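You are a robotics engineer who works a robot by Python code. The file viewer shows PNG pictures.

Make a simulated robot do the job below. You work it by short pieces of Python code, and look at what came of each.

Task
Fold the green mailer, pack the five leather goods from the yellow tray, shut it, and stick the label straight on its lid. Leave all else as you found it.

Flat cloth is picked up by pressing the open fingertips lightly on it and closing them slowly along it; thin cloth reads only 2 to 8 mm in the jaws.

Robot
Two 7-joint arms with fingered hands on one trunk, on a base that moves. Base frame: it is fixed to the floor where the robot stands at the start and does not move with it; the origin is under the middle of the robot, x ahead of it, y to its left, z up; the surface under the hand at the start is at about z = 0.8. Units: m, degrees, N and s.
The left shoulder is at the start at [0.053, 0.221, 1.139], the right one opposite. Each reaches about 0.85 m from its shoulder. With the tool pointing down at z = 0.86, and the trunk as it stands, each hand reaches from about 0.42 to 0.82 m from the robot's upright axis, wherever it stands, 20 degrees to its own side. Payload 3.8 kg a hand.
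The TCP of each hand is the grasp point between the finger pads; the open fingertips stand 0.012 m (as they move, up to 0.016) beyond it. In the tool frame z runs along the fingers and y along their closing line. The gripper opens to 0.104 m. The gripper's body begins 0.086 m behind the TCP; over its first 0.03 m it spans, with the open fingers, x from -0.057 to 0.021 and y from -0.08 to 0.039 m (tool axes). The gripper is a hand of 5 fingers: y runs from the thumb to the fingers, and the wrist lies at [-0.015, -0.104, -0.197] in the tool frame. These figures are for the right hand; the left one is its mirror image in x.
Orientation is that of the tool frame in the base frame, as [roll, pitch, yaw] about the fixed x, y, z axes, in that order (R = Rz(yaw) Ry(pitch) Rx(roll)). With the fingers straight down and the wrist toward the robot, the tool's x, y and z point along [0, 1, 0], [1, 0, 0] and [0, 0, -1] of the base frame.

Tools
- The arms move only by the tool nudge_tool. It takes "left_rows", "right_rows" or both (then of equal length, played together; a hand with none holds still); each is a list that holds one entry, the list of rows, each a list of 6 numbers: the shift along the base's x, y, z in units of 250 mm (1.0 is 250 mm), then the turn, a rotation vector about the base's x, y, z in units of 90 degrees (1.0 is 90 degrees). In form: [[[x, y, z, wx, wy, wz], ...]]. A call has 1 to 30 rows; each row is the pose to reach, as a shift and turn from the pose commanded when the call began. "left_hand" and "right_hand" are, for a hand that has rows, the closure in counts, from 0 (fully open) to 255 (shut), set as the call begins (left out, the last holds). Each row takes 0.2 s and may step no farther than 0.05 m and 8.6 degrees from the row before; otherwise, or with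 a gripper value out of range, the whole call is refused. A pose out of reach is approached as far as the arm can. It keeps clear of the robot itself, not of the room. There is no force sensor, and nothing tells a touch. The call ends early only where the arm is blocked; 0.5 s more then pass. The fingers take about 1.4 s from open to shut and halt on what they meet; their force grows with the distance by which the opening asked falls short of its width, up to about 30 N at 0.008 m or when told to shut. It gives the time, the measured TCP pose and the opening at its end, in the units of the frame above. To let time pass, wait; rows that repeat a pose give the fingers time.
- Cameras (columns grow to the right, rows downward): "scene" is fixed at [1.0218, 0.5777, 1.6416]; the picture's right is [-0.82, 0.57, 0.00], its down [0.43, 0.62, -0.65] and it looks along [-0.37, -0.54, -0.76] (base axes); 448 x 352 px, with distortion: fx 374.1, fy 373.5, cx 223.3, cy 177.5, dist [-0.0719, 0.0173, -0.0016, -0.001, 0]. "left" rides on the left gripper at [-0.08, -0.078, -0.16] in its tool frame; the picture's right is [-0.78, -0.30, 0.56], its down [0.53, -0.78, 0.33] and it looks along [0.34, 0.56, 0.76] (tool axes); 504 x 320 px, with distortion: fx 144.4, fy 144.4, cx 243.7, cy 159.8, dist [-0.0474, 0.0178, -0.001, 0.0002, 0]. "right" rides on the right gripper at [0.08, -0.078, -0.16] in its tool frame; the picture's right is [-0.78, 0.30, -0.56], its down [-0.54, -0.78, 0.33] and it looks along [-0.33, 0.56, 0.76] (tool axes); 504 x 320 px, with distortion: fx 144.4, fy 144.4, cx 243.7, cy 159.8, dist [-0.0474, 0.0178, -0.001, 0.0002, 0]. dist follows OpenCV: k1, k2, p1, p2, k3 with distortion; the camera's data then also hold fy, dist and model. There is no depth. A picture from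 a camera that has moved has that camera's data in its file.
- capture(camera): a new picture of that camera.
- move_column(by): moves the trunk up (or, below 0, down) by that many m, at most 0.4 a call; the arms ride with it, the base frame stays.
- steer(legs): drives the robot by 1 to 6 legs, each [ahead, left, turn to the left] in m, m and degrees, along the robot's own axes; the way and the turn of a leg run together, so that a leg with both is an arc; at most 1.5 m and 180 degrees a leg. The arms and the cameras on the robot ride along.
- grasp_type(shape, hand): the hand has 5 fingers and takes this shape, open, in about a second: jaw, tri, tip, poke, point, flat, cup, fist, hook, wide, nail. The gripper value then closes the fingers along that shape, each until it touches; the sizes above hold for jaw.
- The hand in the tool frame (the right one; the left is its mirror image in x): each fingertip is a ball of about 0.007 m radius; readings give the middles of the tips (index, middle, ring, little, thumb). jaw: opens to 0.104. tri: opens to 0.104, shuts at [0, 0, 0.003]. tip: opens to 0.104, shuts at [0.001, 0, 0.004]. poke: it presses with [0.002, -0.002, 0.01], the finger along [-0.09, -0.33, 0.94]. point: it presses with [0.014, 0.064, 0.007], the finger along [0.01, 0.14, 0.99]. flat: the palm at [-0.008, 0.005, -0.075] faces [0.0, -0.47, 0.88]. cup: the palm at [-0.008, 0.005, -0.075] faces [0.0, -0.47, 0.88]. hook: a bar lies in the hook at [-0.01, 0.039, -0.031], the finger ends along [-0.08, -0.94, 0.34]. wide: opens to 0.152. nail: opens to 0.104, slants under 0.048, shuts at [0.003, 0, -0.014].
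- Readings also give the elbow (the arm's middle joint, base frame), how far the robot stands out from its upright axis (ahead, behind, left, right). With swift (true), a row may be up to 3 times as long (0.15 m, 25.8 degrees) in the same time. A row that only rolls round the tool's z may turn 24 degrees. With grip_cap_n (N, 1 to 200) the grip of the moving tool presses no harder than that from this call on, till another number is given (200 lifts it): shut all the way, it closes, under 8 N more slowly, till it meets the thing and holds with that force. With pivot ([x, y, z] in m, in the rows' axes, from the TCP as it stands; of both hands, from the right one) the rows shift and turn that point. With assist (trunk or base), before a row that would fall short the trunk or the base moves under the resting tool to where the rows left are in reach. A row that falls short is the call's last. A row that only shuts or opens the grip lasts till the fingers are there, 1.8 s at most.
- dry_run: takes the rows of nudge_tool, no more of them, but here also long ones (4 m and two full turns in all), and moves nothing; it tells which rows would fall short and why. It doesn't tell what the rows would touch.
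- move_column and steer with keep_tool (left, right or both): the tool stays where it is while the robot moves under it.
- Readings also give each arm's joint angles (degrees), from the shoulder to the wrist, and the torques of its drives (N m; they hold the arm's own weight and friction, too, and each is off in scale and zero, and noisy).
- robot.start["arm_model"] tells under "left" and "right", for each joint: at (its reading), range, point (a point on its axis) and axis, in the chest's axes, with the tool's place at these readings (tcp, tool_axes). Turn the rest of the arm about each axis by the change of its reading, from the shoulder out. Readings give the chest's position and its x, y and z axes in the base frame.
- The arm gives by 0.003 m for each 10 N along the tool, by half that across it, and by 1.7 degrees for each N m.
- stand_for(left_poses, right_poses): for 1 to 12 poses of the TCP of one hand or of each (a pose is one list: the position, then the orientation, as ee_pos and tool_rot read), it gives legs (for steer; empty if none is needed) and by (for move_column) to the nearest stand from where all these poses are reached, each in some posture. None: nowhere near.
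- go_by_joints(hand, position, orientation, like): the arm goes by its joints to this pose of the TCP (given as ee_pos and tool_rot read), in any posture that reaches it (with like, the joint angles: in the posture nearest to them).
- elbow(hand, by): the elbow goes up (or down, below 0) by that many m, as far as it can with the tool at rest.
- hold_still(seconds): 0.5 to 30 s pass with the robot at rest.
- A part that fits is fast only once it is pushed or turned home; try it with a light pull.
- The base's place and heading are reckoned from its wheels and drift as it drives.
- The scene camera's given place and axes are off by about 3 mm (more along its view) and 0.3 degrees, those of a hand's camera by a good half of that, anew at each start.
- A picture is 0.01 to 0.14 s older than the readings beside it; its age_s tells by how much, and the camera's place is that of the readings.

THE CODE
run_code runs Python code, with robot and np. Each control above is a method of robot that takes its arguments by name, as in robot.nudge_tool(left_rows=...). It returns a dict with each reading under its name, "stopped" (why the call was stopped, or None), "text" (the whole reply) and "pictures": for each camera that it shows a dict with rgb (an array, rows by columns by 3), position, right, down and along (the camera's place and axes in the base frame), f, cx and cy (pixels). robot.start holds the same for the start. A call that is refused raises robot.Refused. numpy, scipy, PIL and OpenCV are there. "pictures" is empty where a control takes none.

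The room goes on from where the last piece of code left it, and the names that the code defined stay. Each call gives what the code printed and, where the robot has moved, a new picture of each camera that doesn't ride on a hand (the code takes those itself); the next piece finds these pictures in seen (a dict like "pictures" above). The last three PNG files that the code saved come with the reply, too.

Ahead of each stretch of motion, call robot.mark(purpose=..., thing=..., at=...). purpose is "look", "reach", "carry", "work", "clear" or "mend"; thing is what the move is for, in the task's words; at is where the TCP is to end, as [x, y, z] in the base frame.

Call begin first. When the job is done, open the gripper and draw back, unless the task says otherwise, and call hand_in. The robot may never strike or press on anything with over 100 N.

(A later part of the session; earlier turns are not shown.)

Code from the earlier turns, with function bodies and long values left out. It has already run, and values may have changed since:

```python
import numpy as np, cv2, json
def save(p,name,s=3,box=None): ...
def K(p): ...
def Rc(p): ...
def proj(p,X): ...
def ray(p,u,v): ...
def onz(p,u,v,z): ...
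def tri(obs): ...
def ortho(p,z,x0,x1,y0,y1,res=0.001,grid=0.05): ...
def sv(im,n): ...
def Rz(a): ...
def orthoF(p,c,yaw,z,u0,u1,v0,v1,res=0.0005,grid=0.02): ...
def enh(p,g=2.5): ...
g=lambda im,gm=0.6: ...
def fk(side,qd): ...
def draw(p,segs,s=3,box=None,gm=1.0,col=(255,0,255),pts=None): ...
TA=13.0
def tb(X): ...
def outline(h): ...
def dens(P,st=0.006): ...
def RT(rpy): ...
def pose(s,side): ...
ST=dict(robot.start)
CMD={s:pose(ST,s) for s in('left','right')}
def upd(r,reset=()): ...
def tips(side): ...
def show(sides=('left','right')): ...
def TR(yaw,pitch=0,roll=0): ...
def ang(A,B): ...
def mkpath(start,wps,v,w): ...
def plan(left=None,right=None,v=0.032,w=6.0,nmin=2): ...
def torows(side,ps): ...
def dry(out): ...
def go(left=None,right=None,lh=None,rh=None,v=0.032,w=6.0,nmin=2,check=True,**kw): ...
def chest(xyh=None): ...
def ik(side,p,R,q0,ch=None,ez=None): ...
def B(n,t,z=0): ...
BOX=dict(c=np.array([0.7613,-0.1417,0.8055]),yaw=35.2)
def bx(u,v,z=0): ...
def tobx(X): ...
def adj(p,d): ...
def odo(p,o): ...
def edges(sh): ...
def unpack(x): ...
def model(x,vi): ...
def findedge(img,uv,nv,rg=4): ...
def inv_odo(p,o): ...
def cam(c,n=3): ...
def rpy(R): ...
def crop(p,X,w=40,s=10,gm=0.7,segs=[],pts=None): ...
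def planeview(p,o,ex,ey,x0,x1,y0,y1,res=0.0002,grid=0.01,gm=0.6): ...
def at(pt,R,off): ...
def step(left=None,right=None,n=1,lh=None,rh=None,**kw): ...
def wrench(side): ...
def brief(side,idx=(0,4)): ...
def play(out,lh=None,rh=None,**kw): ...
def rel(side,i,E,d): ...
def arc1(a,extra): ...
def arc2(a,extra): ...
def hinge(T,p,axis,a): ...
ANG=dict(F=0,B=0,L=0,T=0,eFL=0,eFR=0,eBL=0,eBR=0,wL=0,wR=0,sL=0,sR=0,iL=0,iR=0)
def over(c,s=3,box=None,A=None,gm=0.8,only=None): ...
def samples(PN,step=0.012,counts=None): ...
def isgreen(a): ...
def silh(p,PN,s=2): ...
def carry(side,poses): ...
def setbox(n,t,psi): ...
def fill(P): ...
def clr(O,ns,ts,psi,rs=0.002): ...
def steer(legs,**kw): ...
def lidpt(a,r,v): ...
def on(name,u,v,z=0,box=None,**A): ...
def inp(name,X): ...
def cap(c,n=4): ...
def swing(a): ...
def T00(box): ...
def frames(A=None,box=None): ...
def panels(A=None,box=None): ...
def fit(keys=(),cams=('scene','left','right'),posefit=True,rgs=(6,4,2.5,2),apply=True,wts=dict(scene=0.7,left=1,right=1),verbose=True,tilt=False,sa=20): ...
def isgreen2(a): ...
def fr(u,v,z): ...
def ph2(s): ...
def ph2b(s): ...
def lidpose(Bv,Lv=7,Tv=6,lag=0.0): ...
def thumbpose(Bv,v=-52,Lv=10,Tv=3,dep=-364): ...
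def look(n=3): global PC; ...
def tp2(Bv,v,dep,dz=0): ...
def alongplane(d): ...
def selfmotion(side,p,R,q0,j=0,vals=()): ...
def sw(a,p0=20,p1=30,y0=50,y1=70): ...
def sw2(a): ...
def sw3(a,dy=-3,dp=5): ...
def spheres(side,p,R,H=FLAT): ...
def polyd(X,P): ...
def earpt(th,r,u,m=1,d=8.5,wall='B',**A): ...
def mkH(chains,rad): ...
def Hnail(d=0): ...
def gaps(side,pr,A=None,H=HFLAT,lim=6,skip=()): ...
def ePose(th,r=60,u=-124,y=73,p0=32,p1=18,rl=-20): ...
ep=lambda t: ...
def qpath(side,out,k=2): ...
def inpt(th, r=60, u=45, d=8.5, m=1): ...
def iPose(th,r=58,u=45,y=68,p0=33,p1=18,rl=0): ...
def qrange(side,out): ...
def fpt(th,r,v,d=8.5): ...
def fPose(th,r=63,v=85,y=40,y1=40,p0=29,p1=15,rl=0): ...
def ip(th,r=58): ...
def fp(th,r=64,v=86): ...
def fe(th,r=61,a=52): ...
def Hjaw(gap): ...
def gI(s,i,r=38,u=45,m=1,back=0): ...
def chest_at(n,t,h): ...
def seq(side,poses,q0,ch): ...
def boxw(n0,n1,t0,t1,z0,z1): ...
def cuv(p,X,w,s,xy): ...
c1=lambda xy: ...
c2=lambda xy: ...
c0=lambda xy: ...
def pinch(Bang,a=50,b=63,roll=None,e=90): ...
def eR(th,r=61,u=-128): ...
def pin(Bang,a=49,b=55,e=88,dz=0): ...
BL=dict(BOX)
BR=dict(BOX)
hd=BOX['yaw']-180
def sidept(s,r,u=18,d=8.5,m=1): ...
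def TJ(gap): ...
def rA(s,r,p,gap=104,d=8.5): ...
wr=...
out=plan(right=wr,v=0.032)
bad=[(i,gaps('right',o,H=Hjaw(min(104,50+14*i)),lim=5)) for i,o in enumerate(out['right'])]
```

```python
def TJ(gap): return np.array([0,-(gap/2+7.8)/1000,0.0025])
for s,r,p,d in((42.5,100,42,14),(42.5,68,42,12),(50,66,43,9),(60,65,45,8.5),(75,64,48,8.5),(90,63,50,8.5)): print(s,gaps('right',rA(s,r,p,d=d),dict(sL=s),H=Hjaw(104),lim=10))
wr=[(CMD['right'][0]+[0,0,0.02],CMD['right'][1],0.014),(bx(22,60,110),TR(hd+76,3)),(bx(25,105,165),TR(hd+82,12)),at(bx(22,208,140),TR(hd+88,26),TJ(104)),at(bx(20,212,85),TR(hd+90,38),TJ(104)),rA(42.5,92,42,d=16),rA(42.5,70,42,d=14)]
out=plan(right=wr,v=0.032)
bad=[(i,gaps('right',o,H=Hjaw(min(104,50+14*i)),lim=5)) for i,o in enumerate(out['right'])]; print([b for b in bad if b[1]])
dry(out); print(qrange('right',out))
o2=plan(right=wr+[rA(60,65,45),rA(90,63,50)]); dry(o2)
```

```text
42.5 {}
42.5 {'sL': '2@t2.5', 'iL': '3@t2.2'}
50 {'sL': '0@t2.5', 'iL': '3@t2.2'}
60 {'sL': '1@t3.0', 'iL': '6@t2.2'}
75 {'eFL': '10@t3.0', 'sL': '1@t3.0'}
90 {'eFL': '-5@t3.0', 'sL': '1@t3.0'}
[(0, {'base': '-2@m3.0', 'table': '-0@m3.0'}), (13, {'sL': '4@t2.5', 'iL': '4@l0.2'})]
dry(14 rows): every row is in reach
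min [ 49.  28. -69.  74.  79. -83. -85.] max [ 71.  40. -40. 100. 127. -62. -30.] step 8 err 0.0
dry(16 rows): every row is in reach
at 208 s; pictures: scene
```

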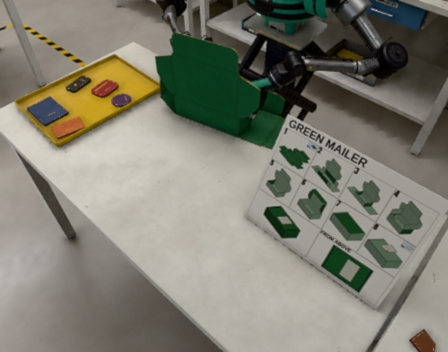

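```python
robot.mark(purpose='reach',thing='green mailer (side wall)',at=wr[-1][0].tolist())
play(out,rh=0)
look(); fit(['sL','iL'],cams=('right',),rgs=(8,6,4,2.5,2),sa=5,apply=False); sv(over('right',2),'/tmp/c.png'); print(ST['right_joint angles'],inp('sL',tips('right')[4]))
BR=dict(BOX); BOX.update(BL); fit(['sL','iL','B'],cams=('left',),rgs=(8,6,4,2.5,2),sa=5,apply=False,tilt=True); sv(over('left',4,box=(130,0,330,150),gm=0.55),'/tmp/b.png'); BOX.update(BR); brief('left')
```

```text
fit tbl [ 0.3795 -0.368   0.803 ] psi 194.06 pitch 0.0 roll 0.0 {'sL': '41.8±0.6', 'iL': '58.6±2.3'} n [57] med px 0.52
[51.0, 33.7, -43.2, 73.9, 127.9, -81.1, -86.1] [ 16.1443 196.1555 -14.9052]
fit tbl [ 0.3832 -0.3587  0.7972] psi 194.05 pitch 2.1 roll 0.2 {'sL': '43.5±2.1', 'iL': '38.1±8.6', 'B': '92.9±0.2'} n [106] med px 0.51
left z 0.8525 err [-1.  -0.9  6. ] deg 0.7 F [-20.3  12.   15.4] tips [[-1.9, 1.7, 4.2], [0.1, -9.0, 2.5]]
at 212 s; pictures: scene, c.png, b.png
```

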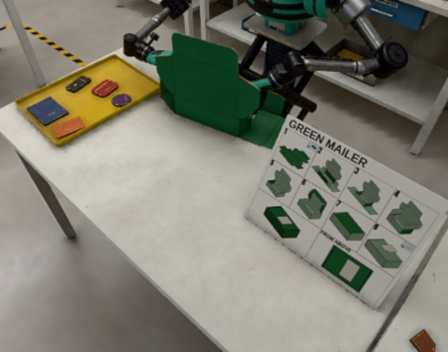

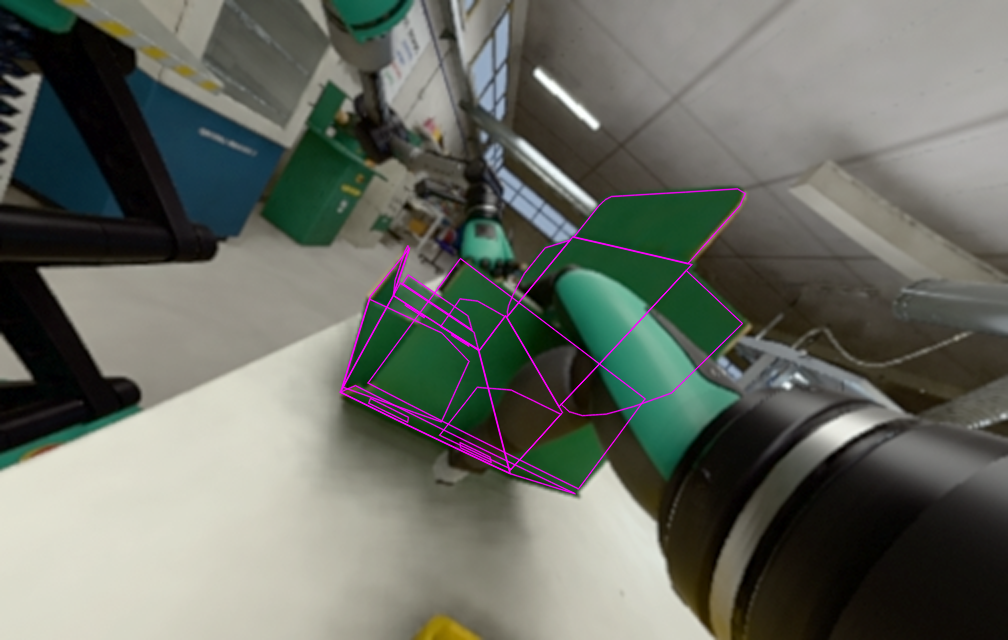

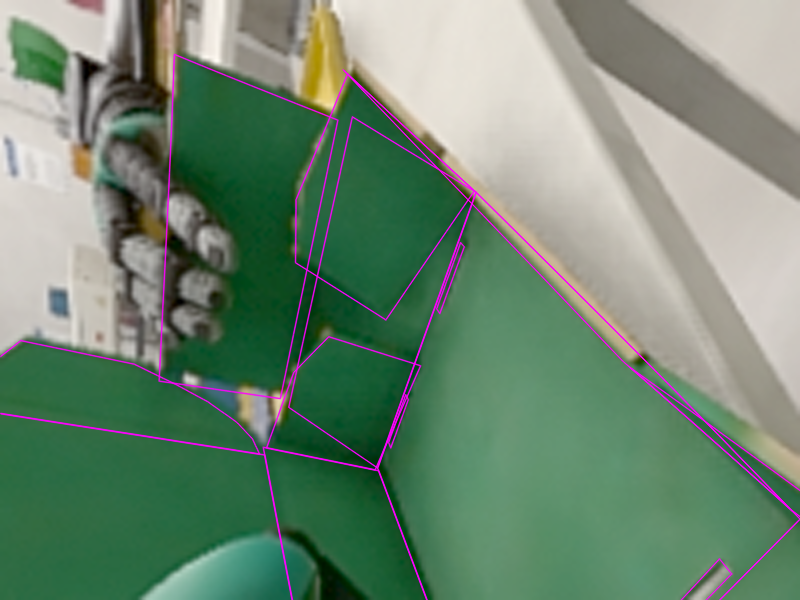

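```python
fit([],cams=('right',),rgs=(6,4,2.5,2)); BOX['yaw']=TA+193.8; BR=dict(BOX); hd=BOX['yaw']-180
robot.mark(purpose='work',thing='green mailer (side wall)',at=rA(90,63,50)[0].tolist())
go(right=[rA(48,66,43,d=9),rA(60,65,45),rA(75,64,48),rA(89,62,52)],v=0.016)
ANG.update(sL=89,eFL=89,eBL=92); look(); brief('right'); brief('left')
fit(['sL','iL','F'],cams=('right',),rgs=(8,6,4,2.5,2),sa=5,apply=False); sv(over('right',3,box=(130,60,400,300),gm=0.6),'/tmp/c.png')
BOX.update(BL); sv(over('left',4,box=(130,0,330,150),gm=0.5),'/tmp/b.png'); BOX.update(BR)
sv(draw(PC['left'],[],4,(130,0,330,150),0.45),'/tmp/a.png')
```

```text
fit tbl [ 0.3796 -0.3682  0.803 ] psi 194.02 pitch 0.0 roll 0.0 {} n [59] med px 0.50
dry(5 rows): every row is in reach
right z 0.9151 err [ 2.3 -1.4  1.6] deg 0.3 F [ 2.8 -4.5 20.5] tips [[5.9, 56.3, 4.0], [-0.2, -62.1, -0.5]]
left z 0.8525 err [-0.8 -1.2  6. ] deg 0.6 F [-18.3  10.8  14.3] tips [[-1.9, 1.7, 4.2], [-0.6, -8.8, 2.4]]
fit tbl [ 0.3799 -0.369   0.803 ] psi 193.39 pitch 0.0 roll 0.0 {'sL': '80.1±0.5', 'iL': '49.8±1.2', 'F': '74.8±0.3'} n [57] med px 0.21
at 213 s; pictures: scene, c.png, b.png, a.png
```

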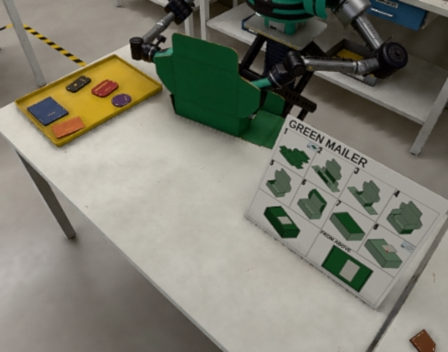

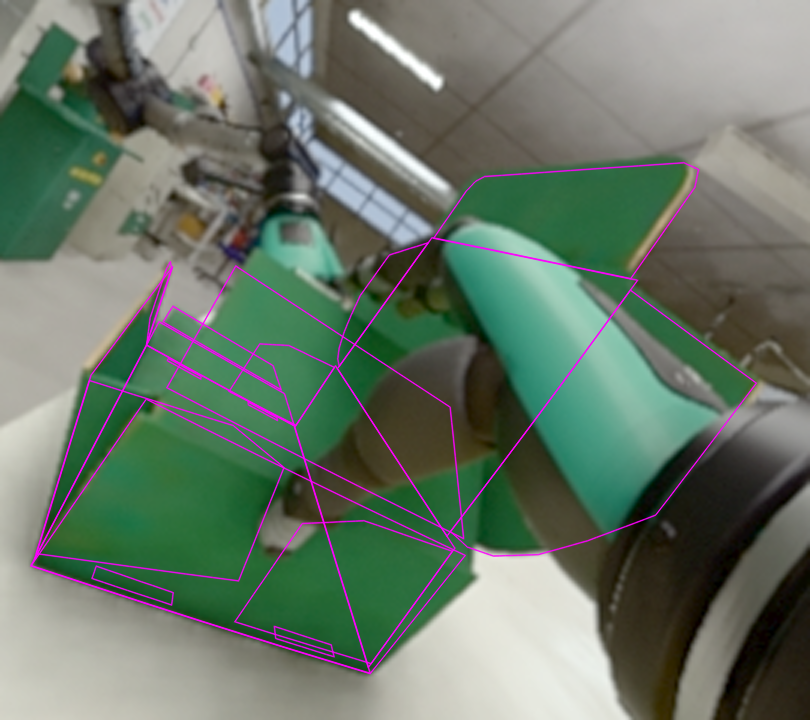

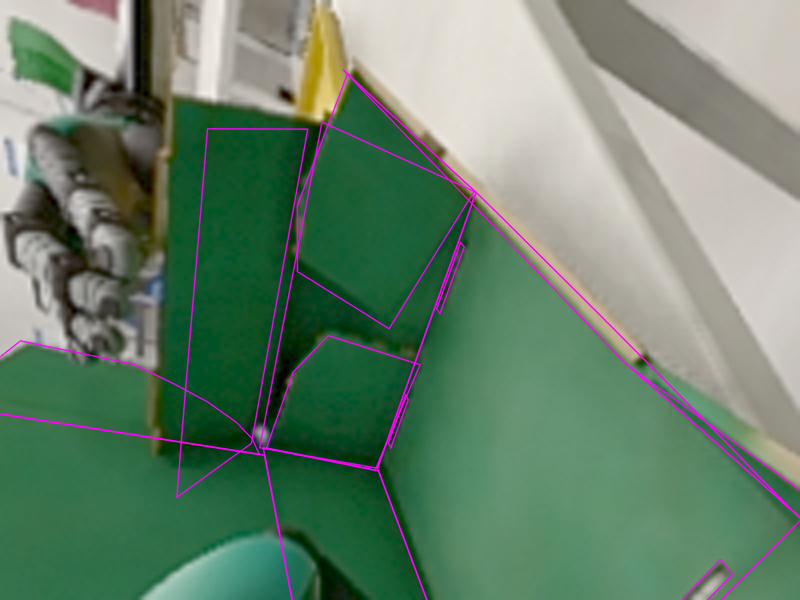

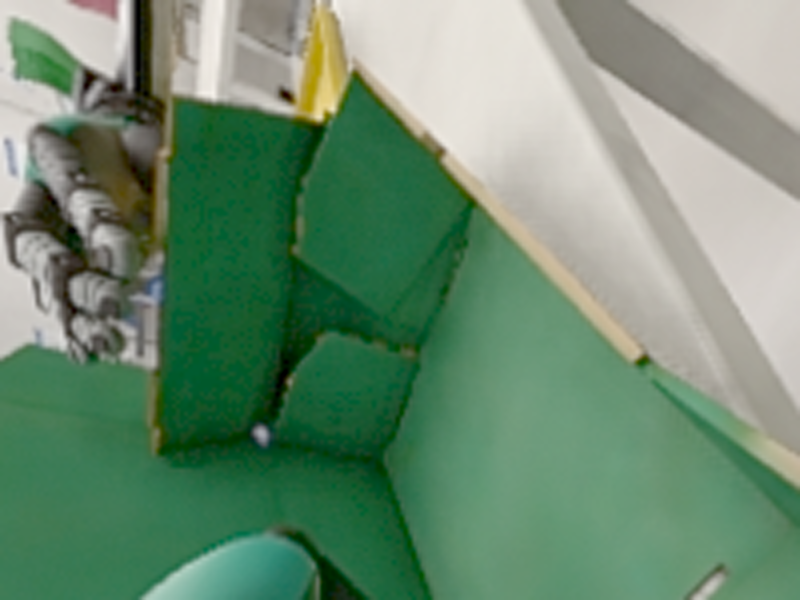

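```python
def rT(vt,zt,p,gap,u=18,m=1): return at(bx(u,m*vt,zt),TR(hd+90*m,p),TJ(gap))
go(right=[rT(124,62,55,58)],rh=113,v=0.006,nmin=4)
look(); ANG.update(sL=88,iL=52); sv(draw(PC['left'],[],4,(130,0,330,150),0.45),'/tmp/a.png'); print(ST['right_finger_gap'],tobx(tips('right')).round(0).tolist())
go(right=[rT(124,58,40,58),rT(124,52,27,58)],v=0.014,w=5)
ANG.update(sL=88,iL=88); look(); brief('right'); brief('left'); print(tobx(tips('right')).round(0).tolist())
fit(['sL','iL','F'],cams=('right',),rgs=(8,6,4,2.5,2),sa=5,apply=False); sv(over('right',3,box=(130,60,400,300),gm=0.6),'/tmp/c.png')
sv(draw(PC['left'],[],4,(130,0,330,150),0.45),'/tmp/b.png')
```

```text
dry(5 rows): every row is in reach
0.0888 [[21.0, 77.0, 135.0], [4.0, 79.0, 134.0], [-13.0, 81.0, 137.0], [-26.0, 93.0, 142.0], [14.0, 142.0, 51.0]]
dry(7 rows): every row is in reach
right z 0.8795 err [ 3.3 -1.6  5.6] deg 0.4 F [ 1.2 -6.  14.8] tips [[4.7, 45.8, 5.2], [0.4, -52.6, 4.2]]
left z 0.8524 err [-0.6 -0.6  5.9] deg 0.6 F [-22.2  11.6  16.1] tips [[-1.9, 1.7, 4.2], [-0.6, -8.8, 2.4]]
[[21.0, 52.0, 93.0], [5.0, 56.0, 92.0], [-13.0, 55.0, 97.0], [-26.0, 60.0, 109.0], [16.0, 140.0, 49.0]]
fit tbl [ 0.3775 -0.3679  0.803 ] psi 193.70 pitch 0.0 roll 0.0 {'sL': '74.6±0.6', 'iL': '88.0±5.0', 'F': '77.7±0.4'} n [71] med px 0.42
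at 217 s; pictures: scene, a.png, c.png, b.png
```

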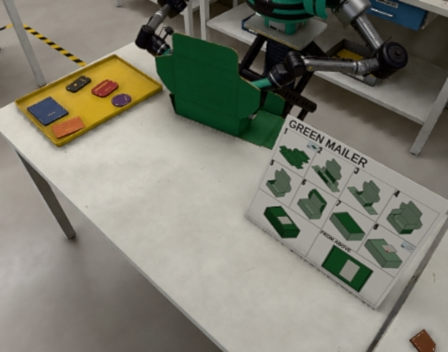

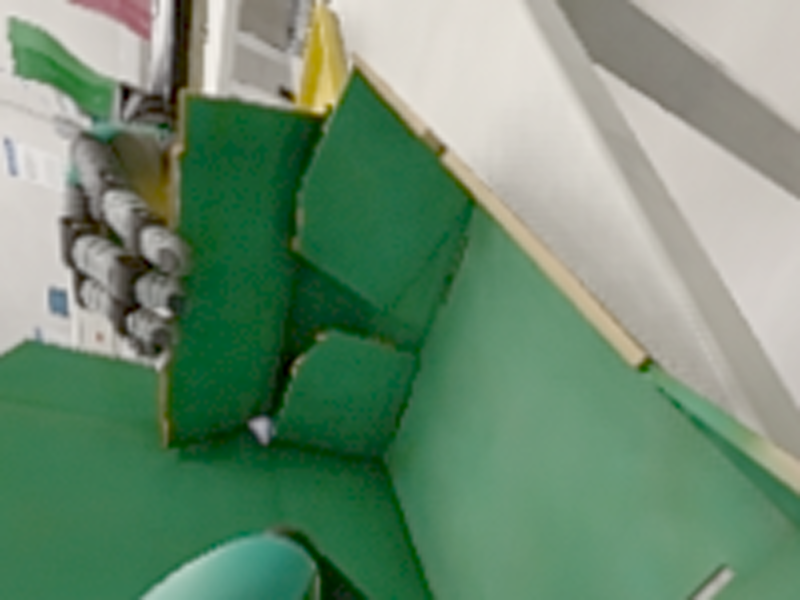

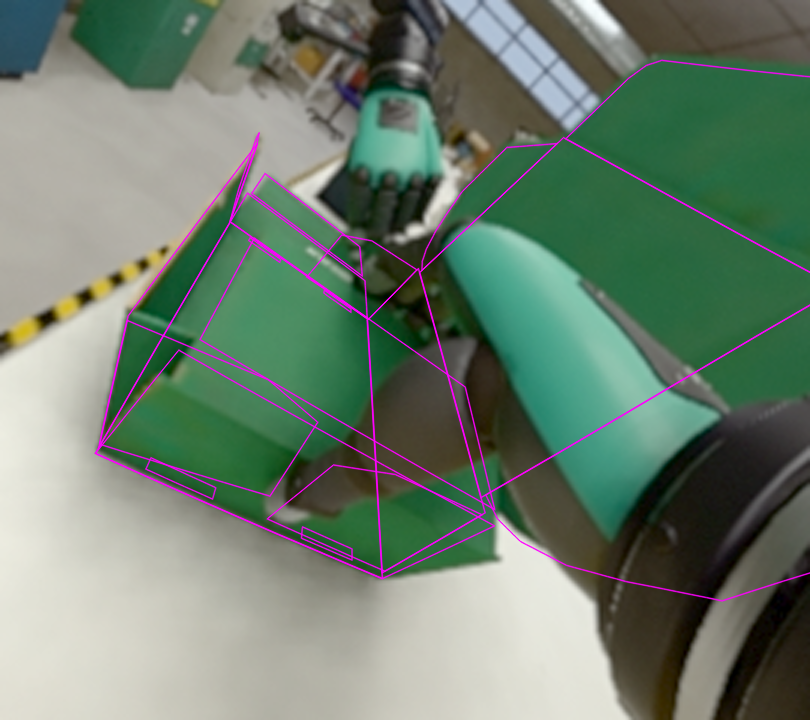

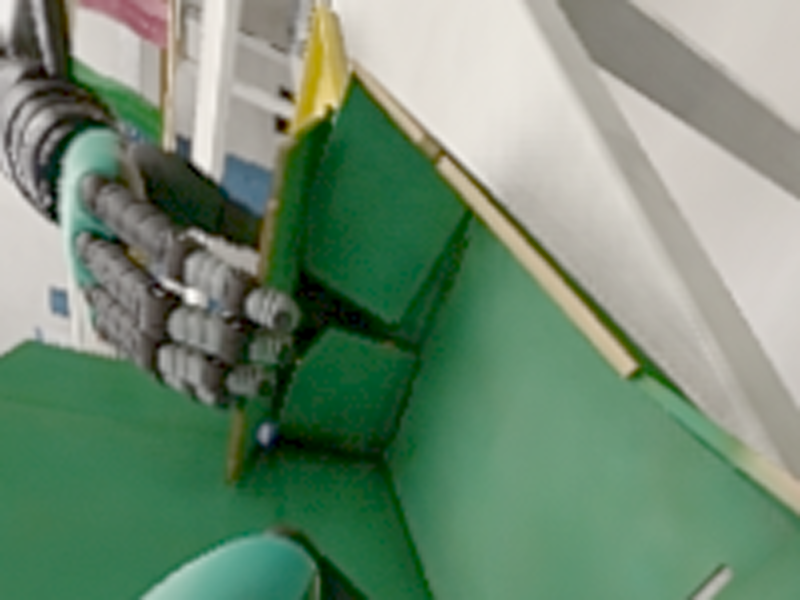

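```python
robot.mark(purpose='mend',thing='green mailer (inner wall)',at=rT(124,60,58,90)[0].tolist())
out=plan(right=[rT(135,54,44,90),rT(125,60,60,90)],v=0.016,w=6)
print([gaps('right',o,dict(sL=85,iL=55),H=Hjaw(88),lim=8,skip=('sL','eFL')) for o in out['right'][-2:]]); assert dry(out)
play(out,rh=113,grip_cap_n=200)
look(); brief('right'); print(ST['right_finger_gap'],tobx(tips('right')).round(0).tolist())
ANG.update(sL=85,iL=58); fit(['sL','iL','F'],cams=('right',),rgs=(10,8,6,4,2.5,2),sa=8); BOX['yaw']=TA+193.7; sv(over('right',3,box=(130,60,400,300),gm=0.6),'/tmp/c.png')
sv(draw(PC['left'],[],4,(130,0,330,150),0.45),'/tmp/b.png')
```

```text
[{'iL': '7@m3.0'}, {}]
dry(7 rows): every row is in reach
right z 0.9084 err [ 5.4 -7.3 -1.6] deg 1.9 F [ 2.5  5.7 22.6] tips [[6.0, 41.0, 2.8], [2.0, -58.0, 1.6]]
0.0811 [[23.0, 86.0, 139.0], [5.0, 86.0, 135.0], [-11.0, 88.0, 141.0], [-25.0, 98.0, 149.0], [18.0, 139.0, 55.0]]
fit tbl [ 0.3718 -0.3344  0.803 ] psi 193.13 pitch 0.0 roll 0.0 {'sL': '48.4±0.5', 'iL': '40.4±2.7', 'F': '74.6±0.4'} n [43] med px 0.30
at 219 s; pictures: scene, c.png, b.png
```

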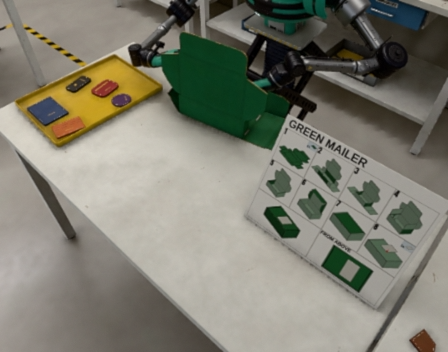

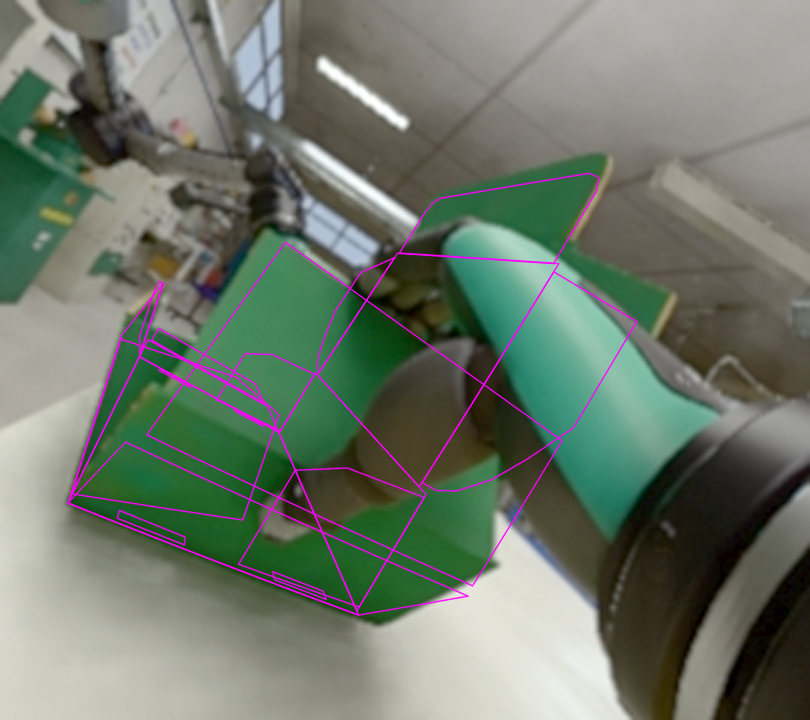

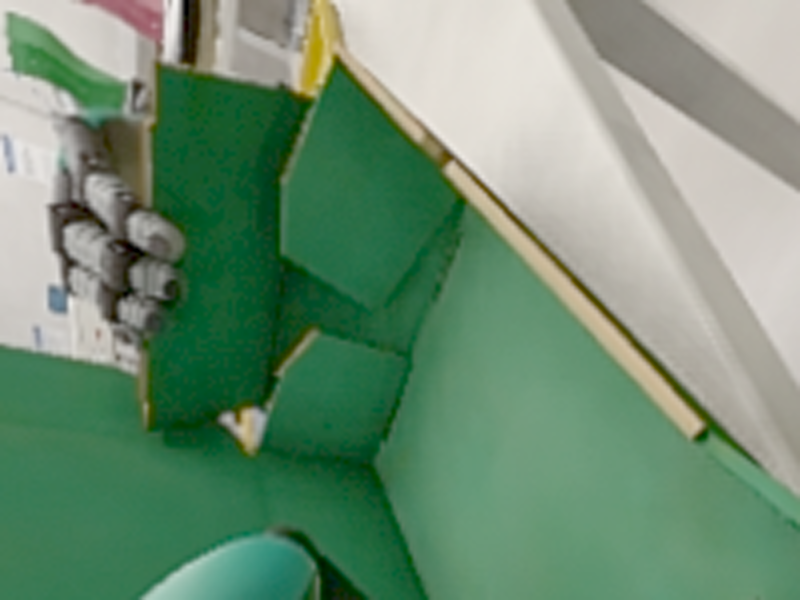

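```python
ANG.update(sL=60,iL=55,eBR=110,B=92)
for cs in (('scene',),('left',),('right',)): fit(['B','L','F'],cams=cs,rgs=(12,8,6,4,2.5,2),sa=4,apply=False)
fit(['B','L','F','sL','iL'],cams=('scene','left','right'),rgs=(12,8,6,4,2.5,2),sa=8)
sv(over('left',2,gm=0.6),'/tmp/b.png'); sv(over('right',2,gm=0.6),'/tmp/c.png'); sv(over('scene',4,box=(120,10,330,170)),'/tmp/a.png')
print(tobx(tips('right')).round(0).tolist(), tobx(tips('left')[[0,4]]).round(0).tolist(), tb(bx(-77,-286))); brief('left')
```

```text
fit tbl [ 0.3735 -0.3429  0.803 ] psi 191.15 pitch 0.0 roll 0.0 {'B': '91.6±1.7', 'L': '1.8±2.3', 'F': '73.3±4.3'} n [56] med px 0.18
fit tbl [ 0.3755 -0.3458  0.803 ] psi 193.67 pitch 0.0 roll 0.0 {'B': '90.2±1.2', 'L': '0.8±1.6', 'F': '77.1±0.2'} n [58] med px 0.44
fit tbl [ 0.3751 -0.3459  0.803 ] psi 193.62 pitch 0.0 roll 0.0 {'B': '95.5±2.6', 'L': '-3.3±3.6', 'F': '74.2±0.5'} n [51] med px 0.55
fit tbl [ 0.3732 -0.3396  0.803 ] psi 193.35 pitch 0.0 roll 0.0 {'B': '90.1±1.1', 'L': '2.4±1.6', 'F': '74.3±0.2', 'sL': '54.7±0.7', 'iL': '51.2±1.2'} n [61, 41, 45] med px 0.53
[[22.0, 115.0, 139.0], [5.0, 115.0, 135.0], [-12.0, 117.0, 141.0], [-25.0, 128.0, 149.0], [17.0, 168.0, 55.0]] [[-29.0, -98.0, 45.0], [-28.0, -109.0, 47.0]] [ 0.3821 -0.0435  0.803 ]
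left z 0.8530 err [2.8 1.5 6.5] deg 0.9 F [-21.5   5.5  13.4] tips [[-1.9, 1.7, 4.2], [-1.2, -9.5, 2.4]]
at 219 s; pictures: b.png, c.png, a.png
```

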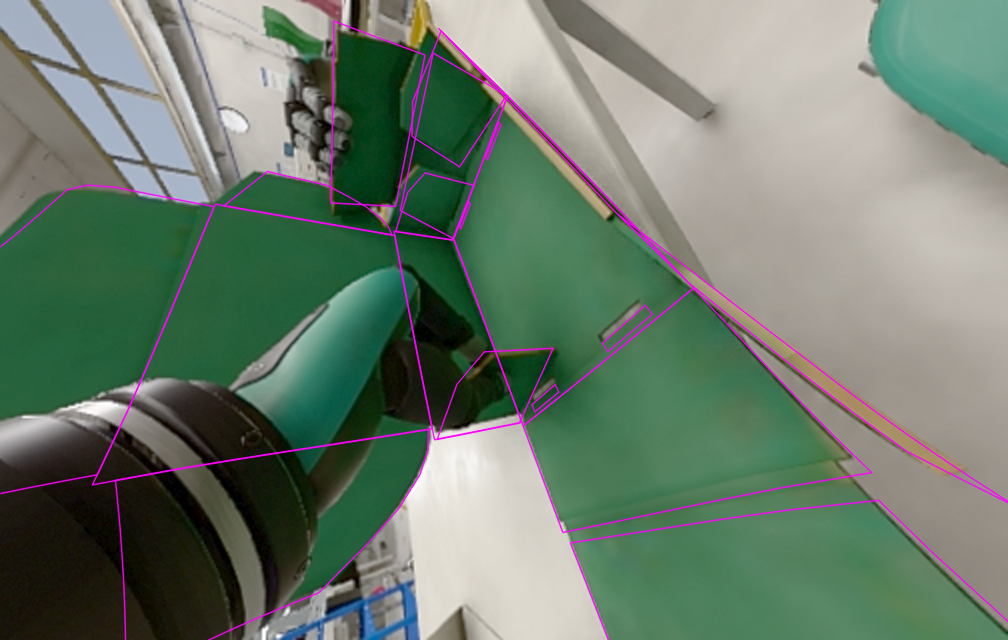

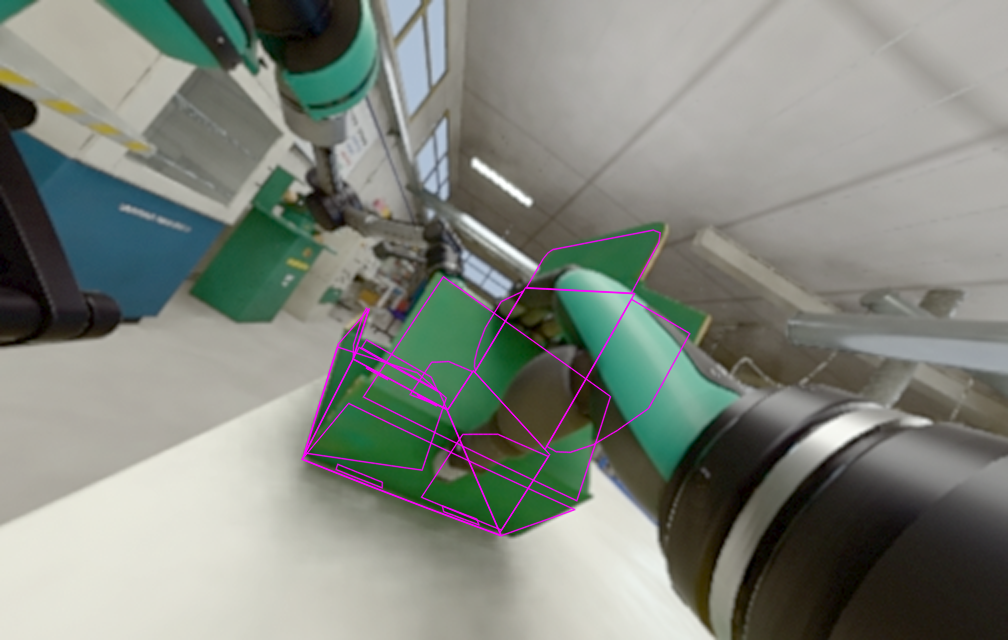

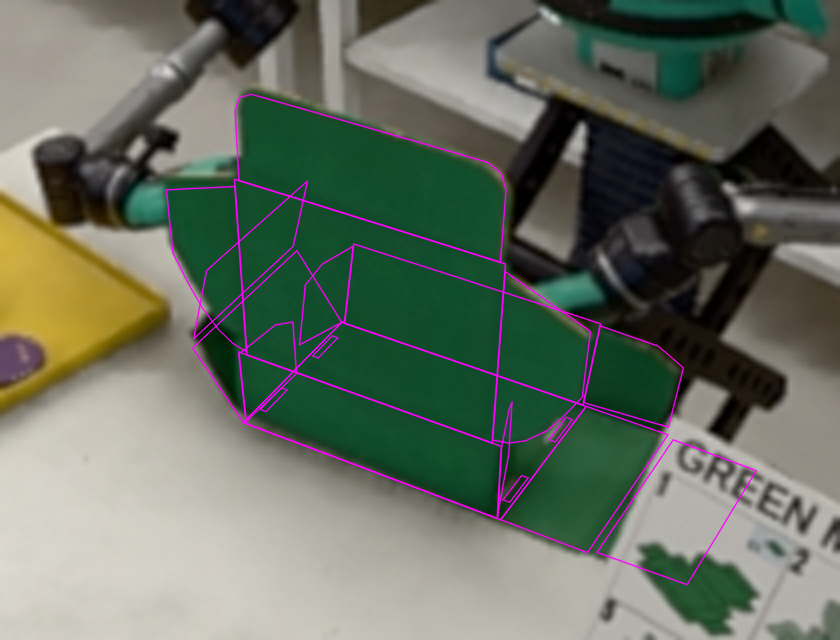

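```python
BOX['c']=B(0.375,-0.346,0.803); BOX['yaw']=TA+193.5; hd=BOX['yaw']-180; V=Rz(BOX['yaw'])[:,1]; U=Rz(BOX['yaw'])[:,0]
Rc=CMD['right'][1]; pc=CMD['right'][0]
step(right=V*0.008,n=4,rh=20)
print(ST['right_finger_gap'])
step(right=[0,0,0],n=1,rh=20); print(ST['right_finger_gap'],tobx(tips('right')).round(0).tolist())
look(); ANG.update(sL=50,iL=55,B=92.5,L=-2); fit(['sL','iL','F'],cams=('right',),rgs=(10,8,6,4,2.5,2),sa=8); BR=dict(BOX); sv(over('right',3,box=(130,60,400,300),gm=0.6),'/tmp/c.png')
sv(over('left',2,gm=0.6),'/tmp/b.png'); brief('right'); brief('left')
```

```text
0.1006
0.0967 [[22.0, 104.0, 149.0], [5.0, 102.0, 152.0], [-11.0, 105.0, 154.0], [-26.0, 121.0, 161.0], [17.0, 161.0, 56.0]]
Traceback (most recent call last):
  File "code126", line 6, in <module>
    look(); ANG.update(sL=50,iL=55,B=92.5,L=-2); fit(['sL','iL','F'],cams=('right',),rgs=(10,8,6,4,2.5,2),sa=8); BR=dict(BOX); sv(over('right',3,box=(130,60,400,300),gm=0.6),'/tmp/c.png')
    ~~~~^^
  File "code58", line 5, in look
    PC={c:cam(c,n) for c in['scene','left','right']}; HIST.append((dict(ST),PC)); return PC
          ~~~^^^^^
  File "code14", line 8, in cam
    p=adj(cap(c,n),CD[c]); return inv_odo(p,ODO) if c=='scene' else p
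  File "code13", line 4, in adj
    q_=dict(p); R=Rc(p); q_['position']=p['position']+R.T@d[:3]; R2=Rot.from_rotvec(d[3:6]).as_matrix().T@R
                  ~~^^^
TypeError: 'numpy.ndarray' object is not callable
at 221 s; pictures: scene
```

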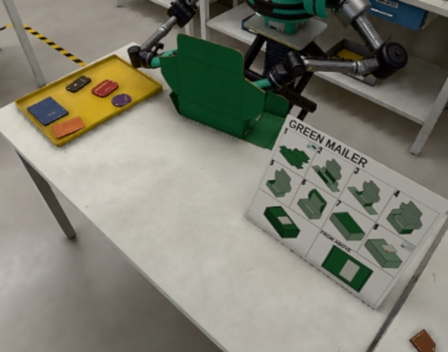

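```python
def Rc(p): return np.array([p['right'],p['down'],p['along']])
look(); ANG.update(sL=60,iL=55,B=92.5,L=-2); fit(['sL','iL','F'],cams=('right',),rgs=(10,8,6,4,2.5,2),sa=8); BR=dict(BOX); sv(over('right',3,box=(130,60,400,300),gm=0.6),'/tmp/c.png')
fit(['B'],cams=('left',),rgs=(8,6,4,2.5,2),sa=4); BL=dict(BOX)
sv(over('left',2,gm=0.6),'/tmp/b.png'); brief('right'); brief('left'); BOX.update(BR)
```

```text
fit tbl [ 0.377  -0.3519  0.803 ] psi 192.42 pitch 0.0 roll 0.0 {'sL': '64.6±0.7', 'iL': '59.1±0.9', 'F': '75.8±0.4'} n [45] med px 0.25
fit tbl [ 0.3832 -0.3463  0.803 ] psi 194.89 pitch 0.0 roll 0.0 {'B': '95.8±0.3'} n [77] med px 0.79
right z 0.9099 err [ 2.8 -1.3 -0.1] deg 0.2 F [ 4.3 -4.4 21.5] tips [[6.0, 51.9, 4.9], [0.6, -57.5, 1.8]]
left z 0.8528 err [2.9 0.4 6.3] deg 0.8 F [-25.5   8.9  15.8] tips [[-1.0, 3.2, 4.4], [-2.5, -7.4, 2.0]]
at 221 s; pictures: c.png, b.png
```

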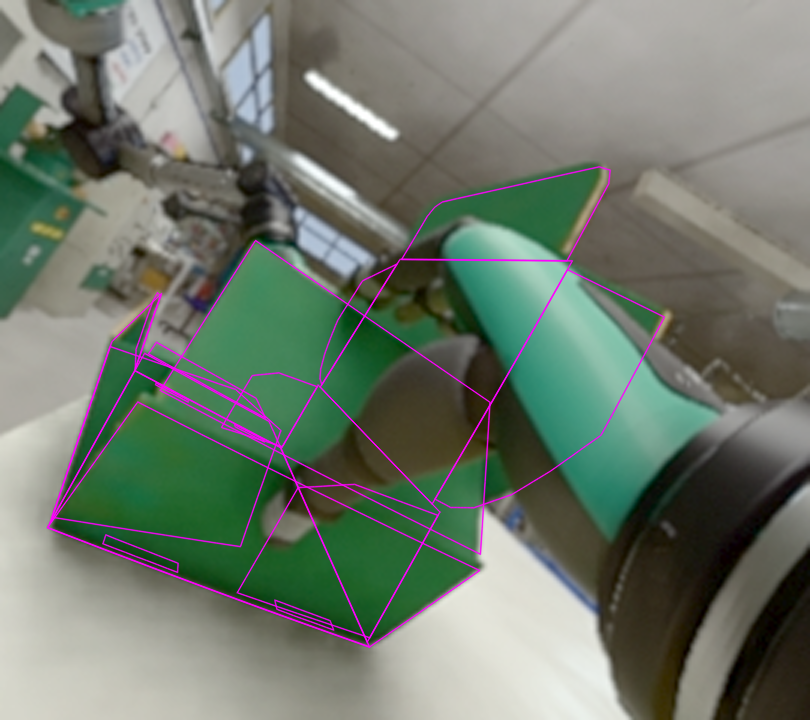

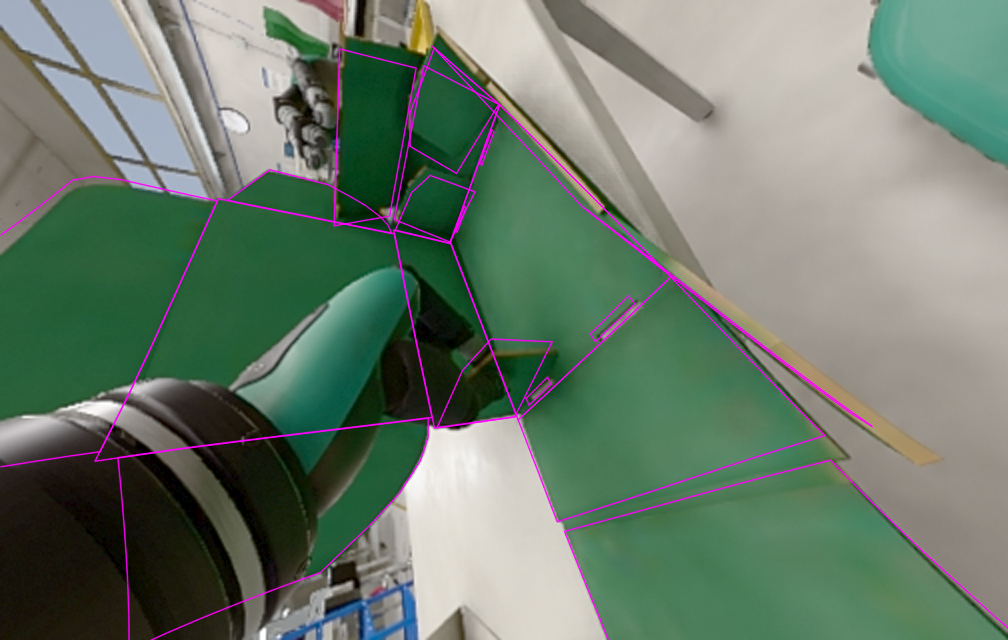

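```python
hd=BOX['yaw']-180; V=Rz(BOX['yaw'])[:,1]; U=Rz(BOX['yaw'])[:,0]
print(tobx(CMD['right'][0]))
go(right=[(bx(18,162,104),TR(hd+90,60))],v=0.015,rh=130)
step(right=[0,0,0],n=1,rh=130)
print(ST['right_finger_gap'],tobx(tips('right')).round(0).tolist())
look(); fit(['sL','iL'],cams=('right',),rgs=(8,6,4,2.5,2),sa=8); BR=dict(BOX); sv(over('right',3,box=(130,60,400,300),gm=0.6),'/tmp/c.png'); sv(draw(PC['left'],[],4,(130,0,330,150),0.45),'/tmp/b.png')
print([inp('iL',t_).round(0) for t_ in tips('right')[:3]],inp('sL',tips('right')[4]).round(0))
```

```text
[ 16.3159 125.6561 106.9761]
dry(4 rows): every row is in reach
0.0304 [[22.0, 156.0, 116.0], [5.0, 154.0, 117.0], [-12.0, 153.0, 123.0], [-27.0, 162.0, 130.0], [18.0, 171.0, 94.0]]
fit tbl [ 0.3796 -0.3652  0.803 ] psi 192.46 pitch 0.0 roll 0.0 {'sL': '59.5±0.9', 'iL': '79.0±2.9'} n [37] med px 0.29
[array([ 22., 251., -19.]), array([  5., 253., -19.]), array([-12., 258., -22.])] [ 18. 222.  19.]
at 223 s; pictures: scene, c.png, b.png
```

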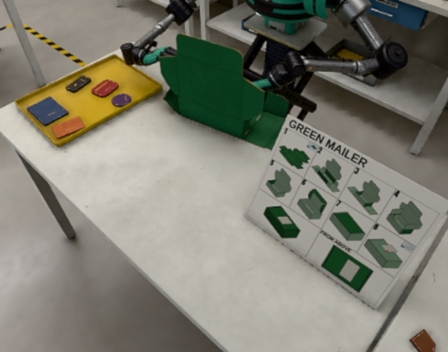

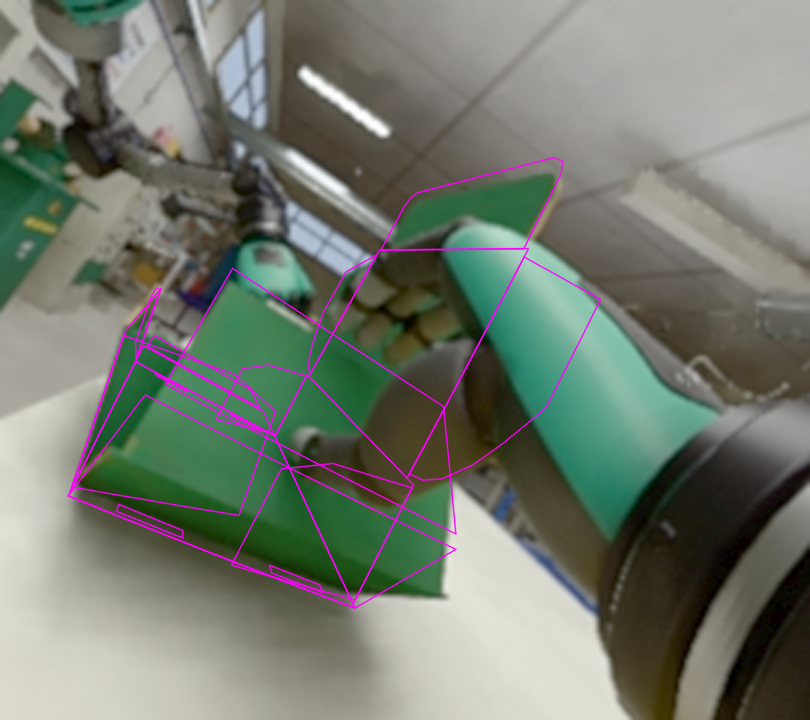

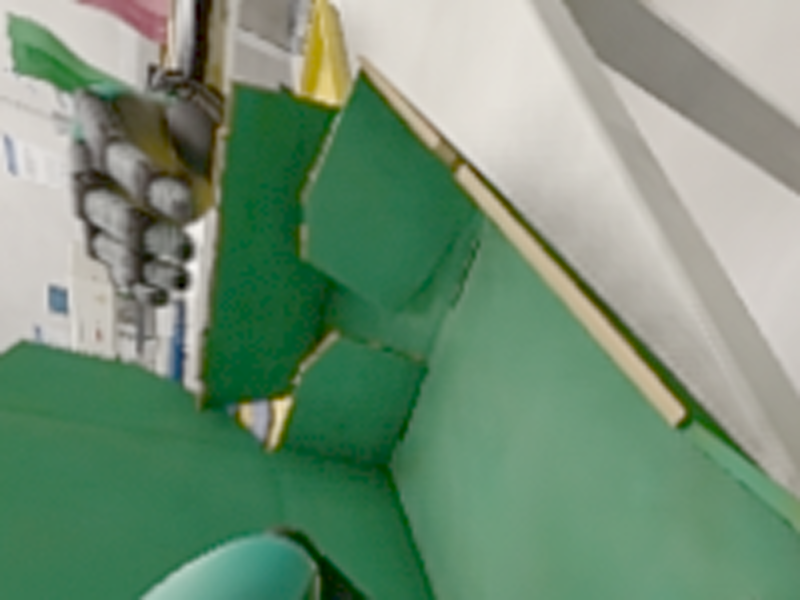

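```python
print(ST['text'][:1200])
ANG.update(sL=40,iL=85)
for cs in (('scene',),('left',)): fit(['B','L'],cams=cs,rgs=(12,8,6,4,2.5,2),sa=4,apply=False)
fit(['sL','iL','B','F'],cams=('scene','right'),rgs=(12,8,6,4,2.5,2),sa=10)
sv(over('left',2,gm=0.6),'/tmp/b.png'); sv(over('right',2,gm=0.6),'/tmp/c.png'); sv(over('scene',4,box=(120,10,330,170)),'/tmp/a.png')
```

```text
taken
fit tbl [ 0.3777 -0.3458  0.803 ] psi 192.71 pitch 0.0 roll 0.0 {'B': '91.4±1.8', 'L': '0.1±2.3'} n [84] med px 0.10
fit tbl [ 0.3835 -0.3473  0.803 ] psi 194.65 pitch 0.0 roll 0.0 {'B': '101.4±0.7', 'L': '-11.1±0.9'} n [81] med px 0.81
fit tbl [ 0.3767 -0.3491  0.803 ] psi 192.11 pitch 0.0 roll 0.0 {'sL': '34.8±0.8', 'iL': '90.1±1.4', 'B': '93.1±0.2', 'F': '74.5±0.6'} n [81, 45] med px 0.28
at 223 s; pictures: b.png, c.png, a.png
```

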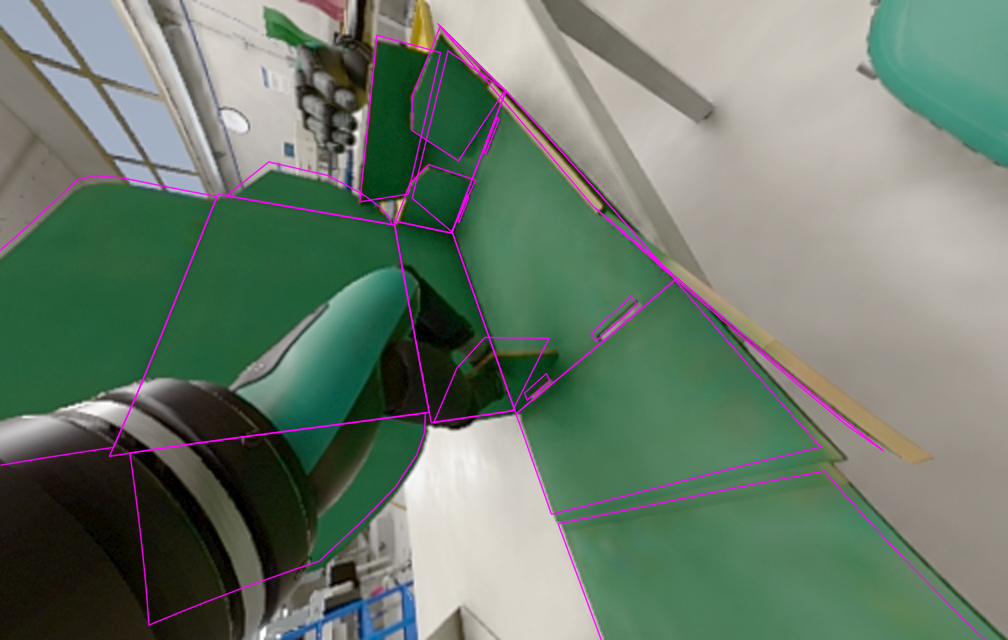

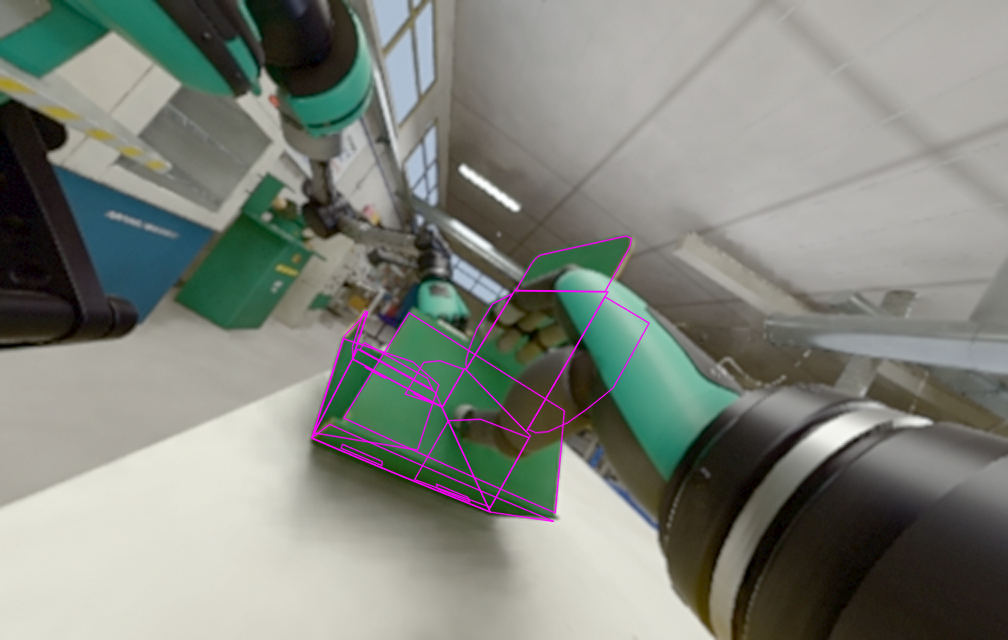

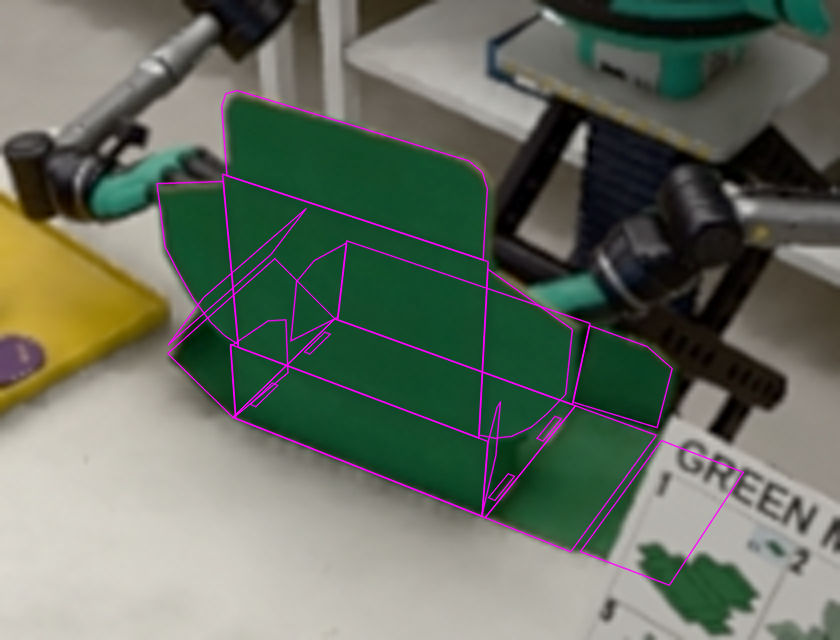

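```python
print(ST['right_finger_gap'],ST['right_fingertips'],ST['t'])
print([inp('iL',t_).round(0) for t_ in tips('right')], tobx(tips('right')).round(0).tolist())
r=robot.hold_still(seconds=0.5); upd(r); print(r['right_finger_gap'],r['right_fingertips'])
look(); sv(draw(PC['right'],[],5,(160,110,330,280),0.55),'/tmp/c.png'); sv(draw(PC['left'],[],7,(140,10,260,130),0.5),'/tmp/b.png')
```

```text
0.0304 [[0.0056, 0.0143, 0.0015], [-0.0113, 0.0156, 0.0019], [-0.0279, 0.0219, 0.0002], [-0.0432, 0.0234, -0.0114], [0.0018, -0.0124, -0.0008]] 222.5
[array([ 21., 278., -13.]), array([  4., 280., -12.]), array([-12., 286., -15.]), array([-28., 287., -26.]), array([ 17., 252., -13.])] [[21.0, 158.0, 116.0], [4.0, 157.0, 117.0], [-12.0, 155.0, 123.0], [-28.0, 164.0, 130.0], [17.0, 174.0, 94.0]]
0.0538 [[0.0053, 0.0326, 0.0049], [-0.0109, 0.0335, 0.004], [-0.027, 0.0334, -0.0001], [-0.0421, 0.035, -0.0125], [0.0002, -0.0377, 0.0022]]
at 224 s; pictures: scene, c.png, b.png
```

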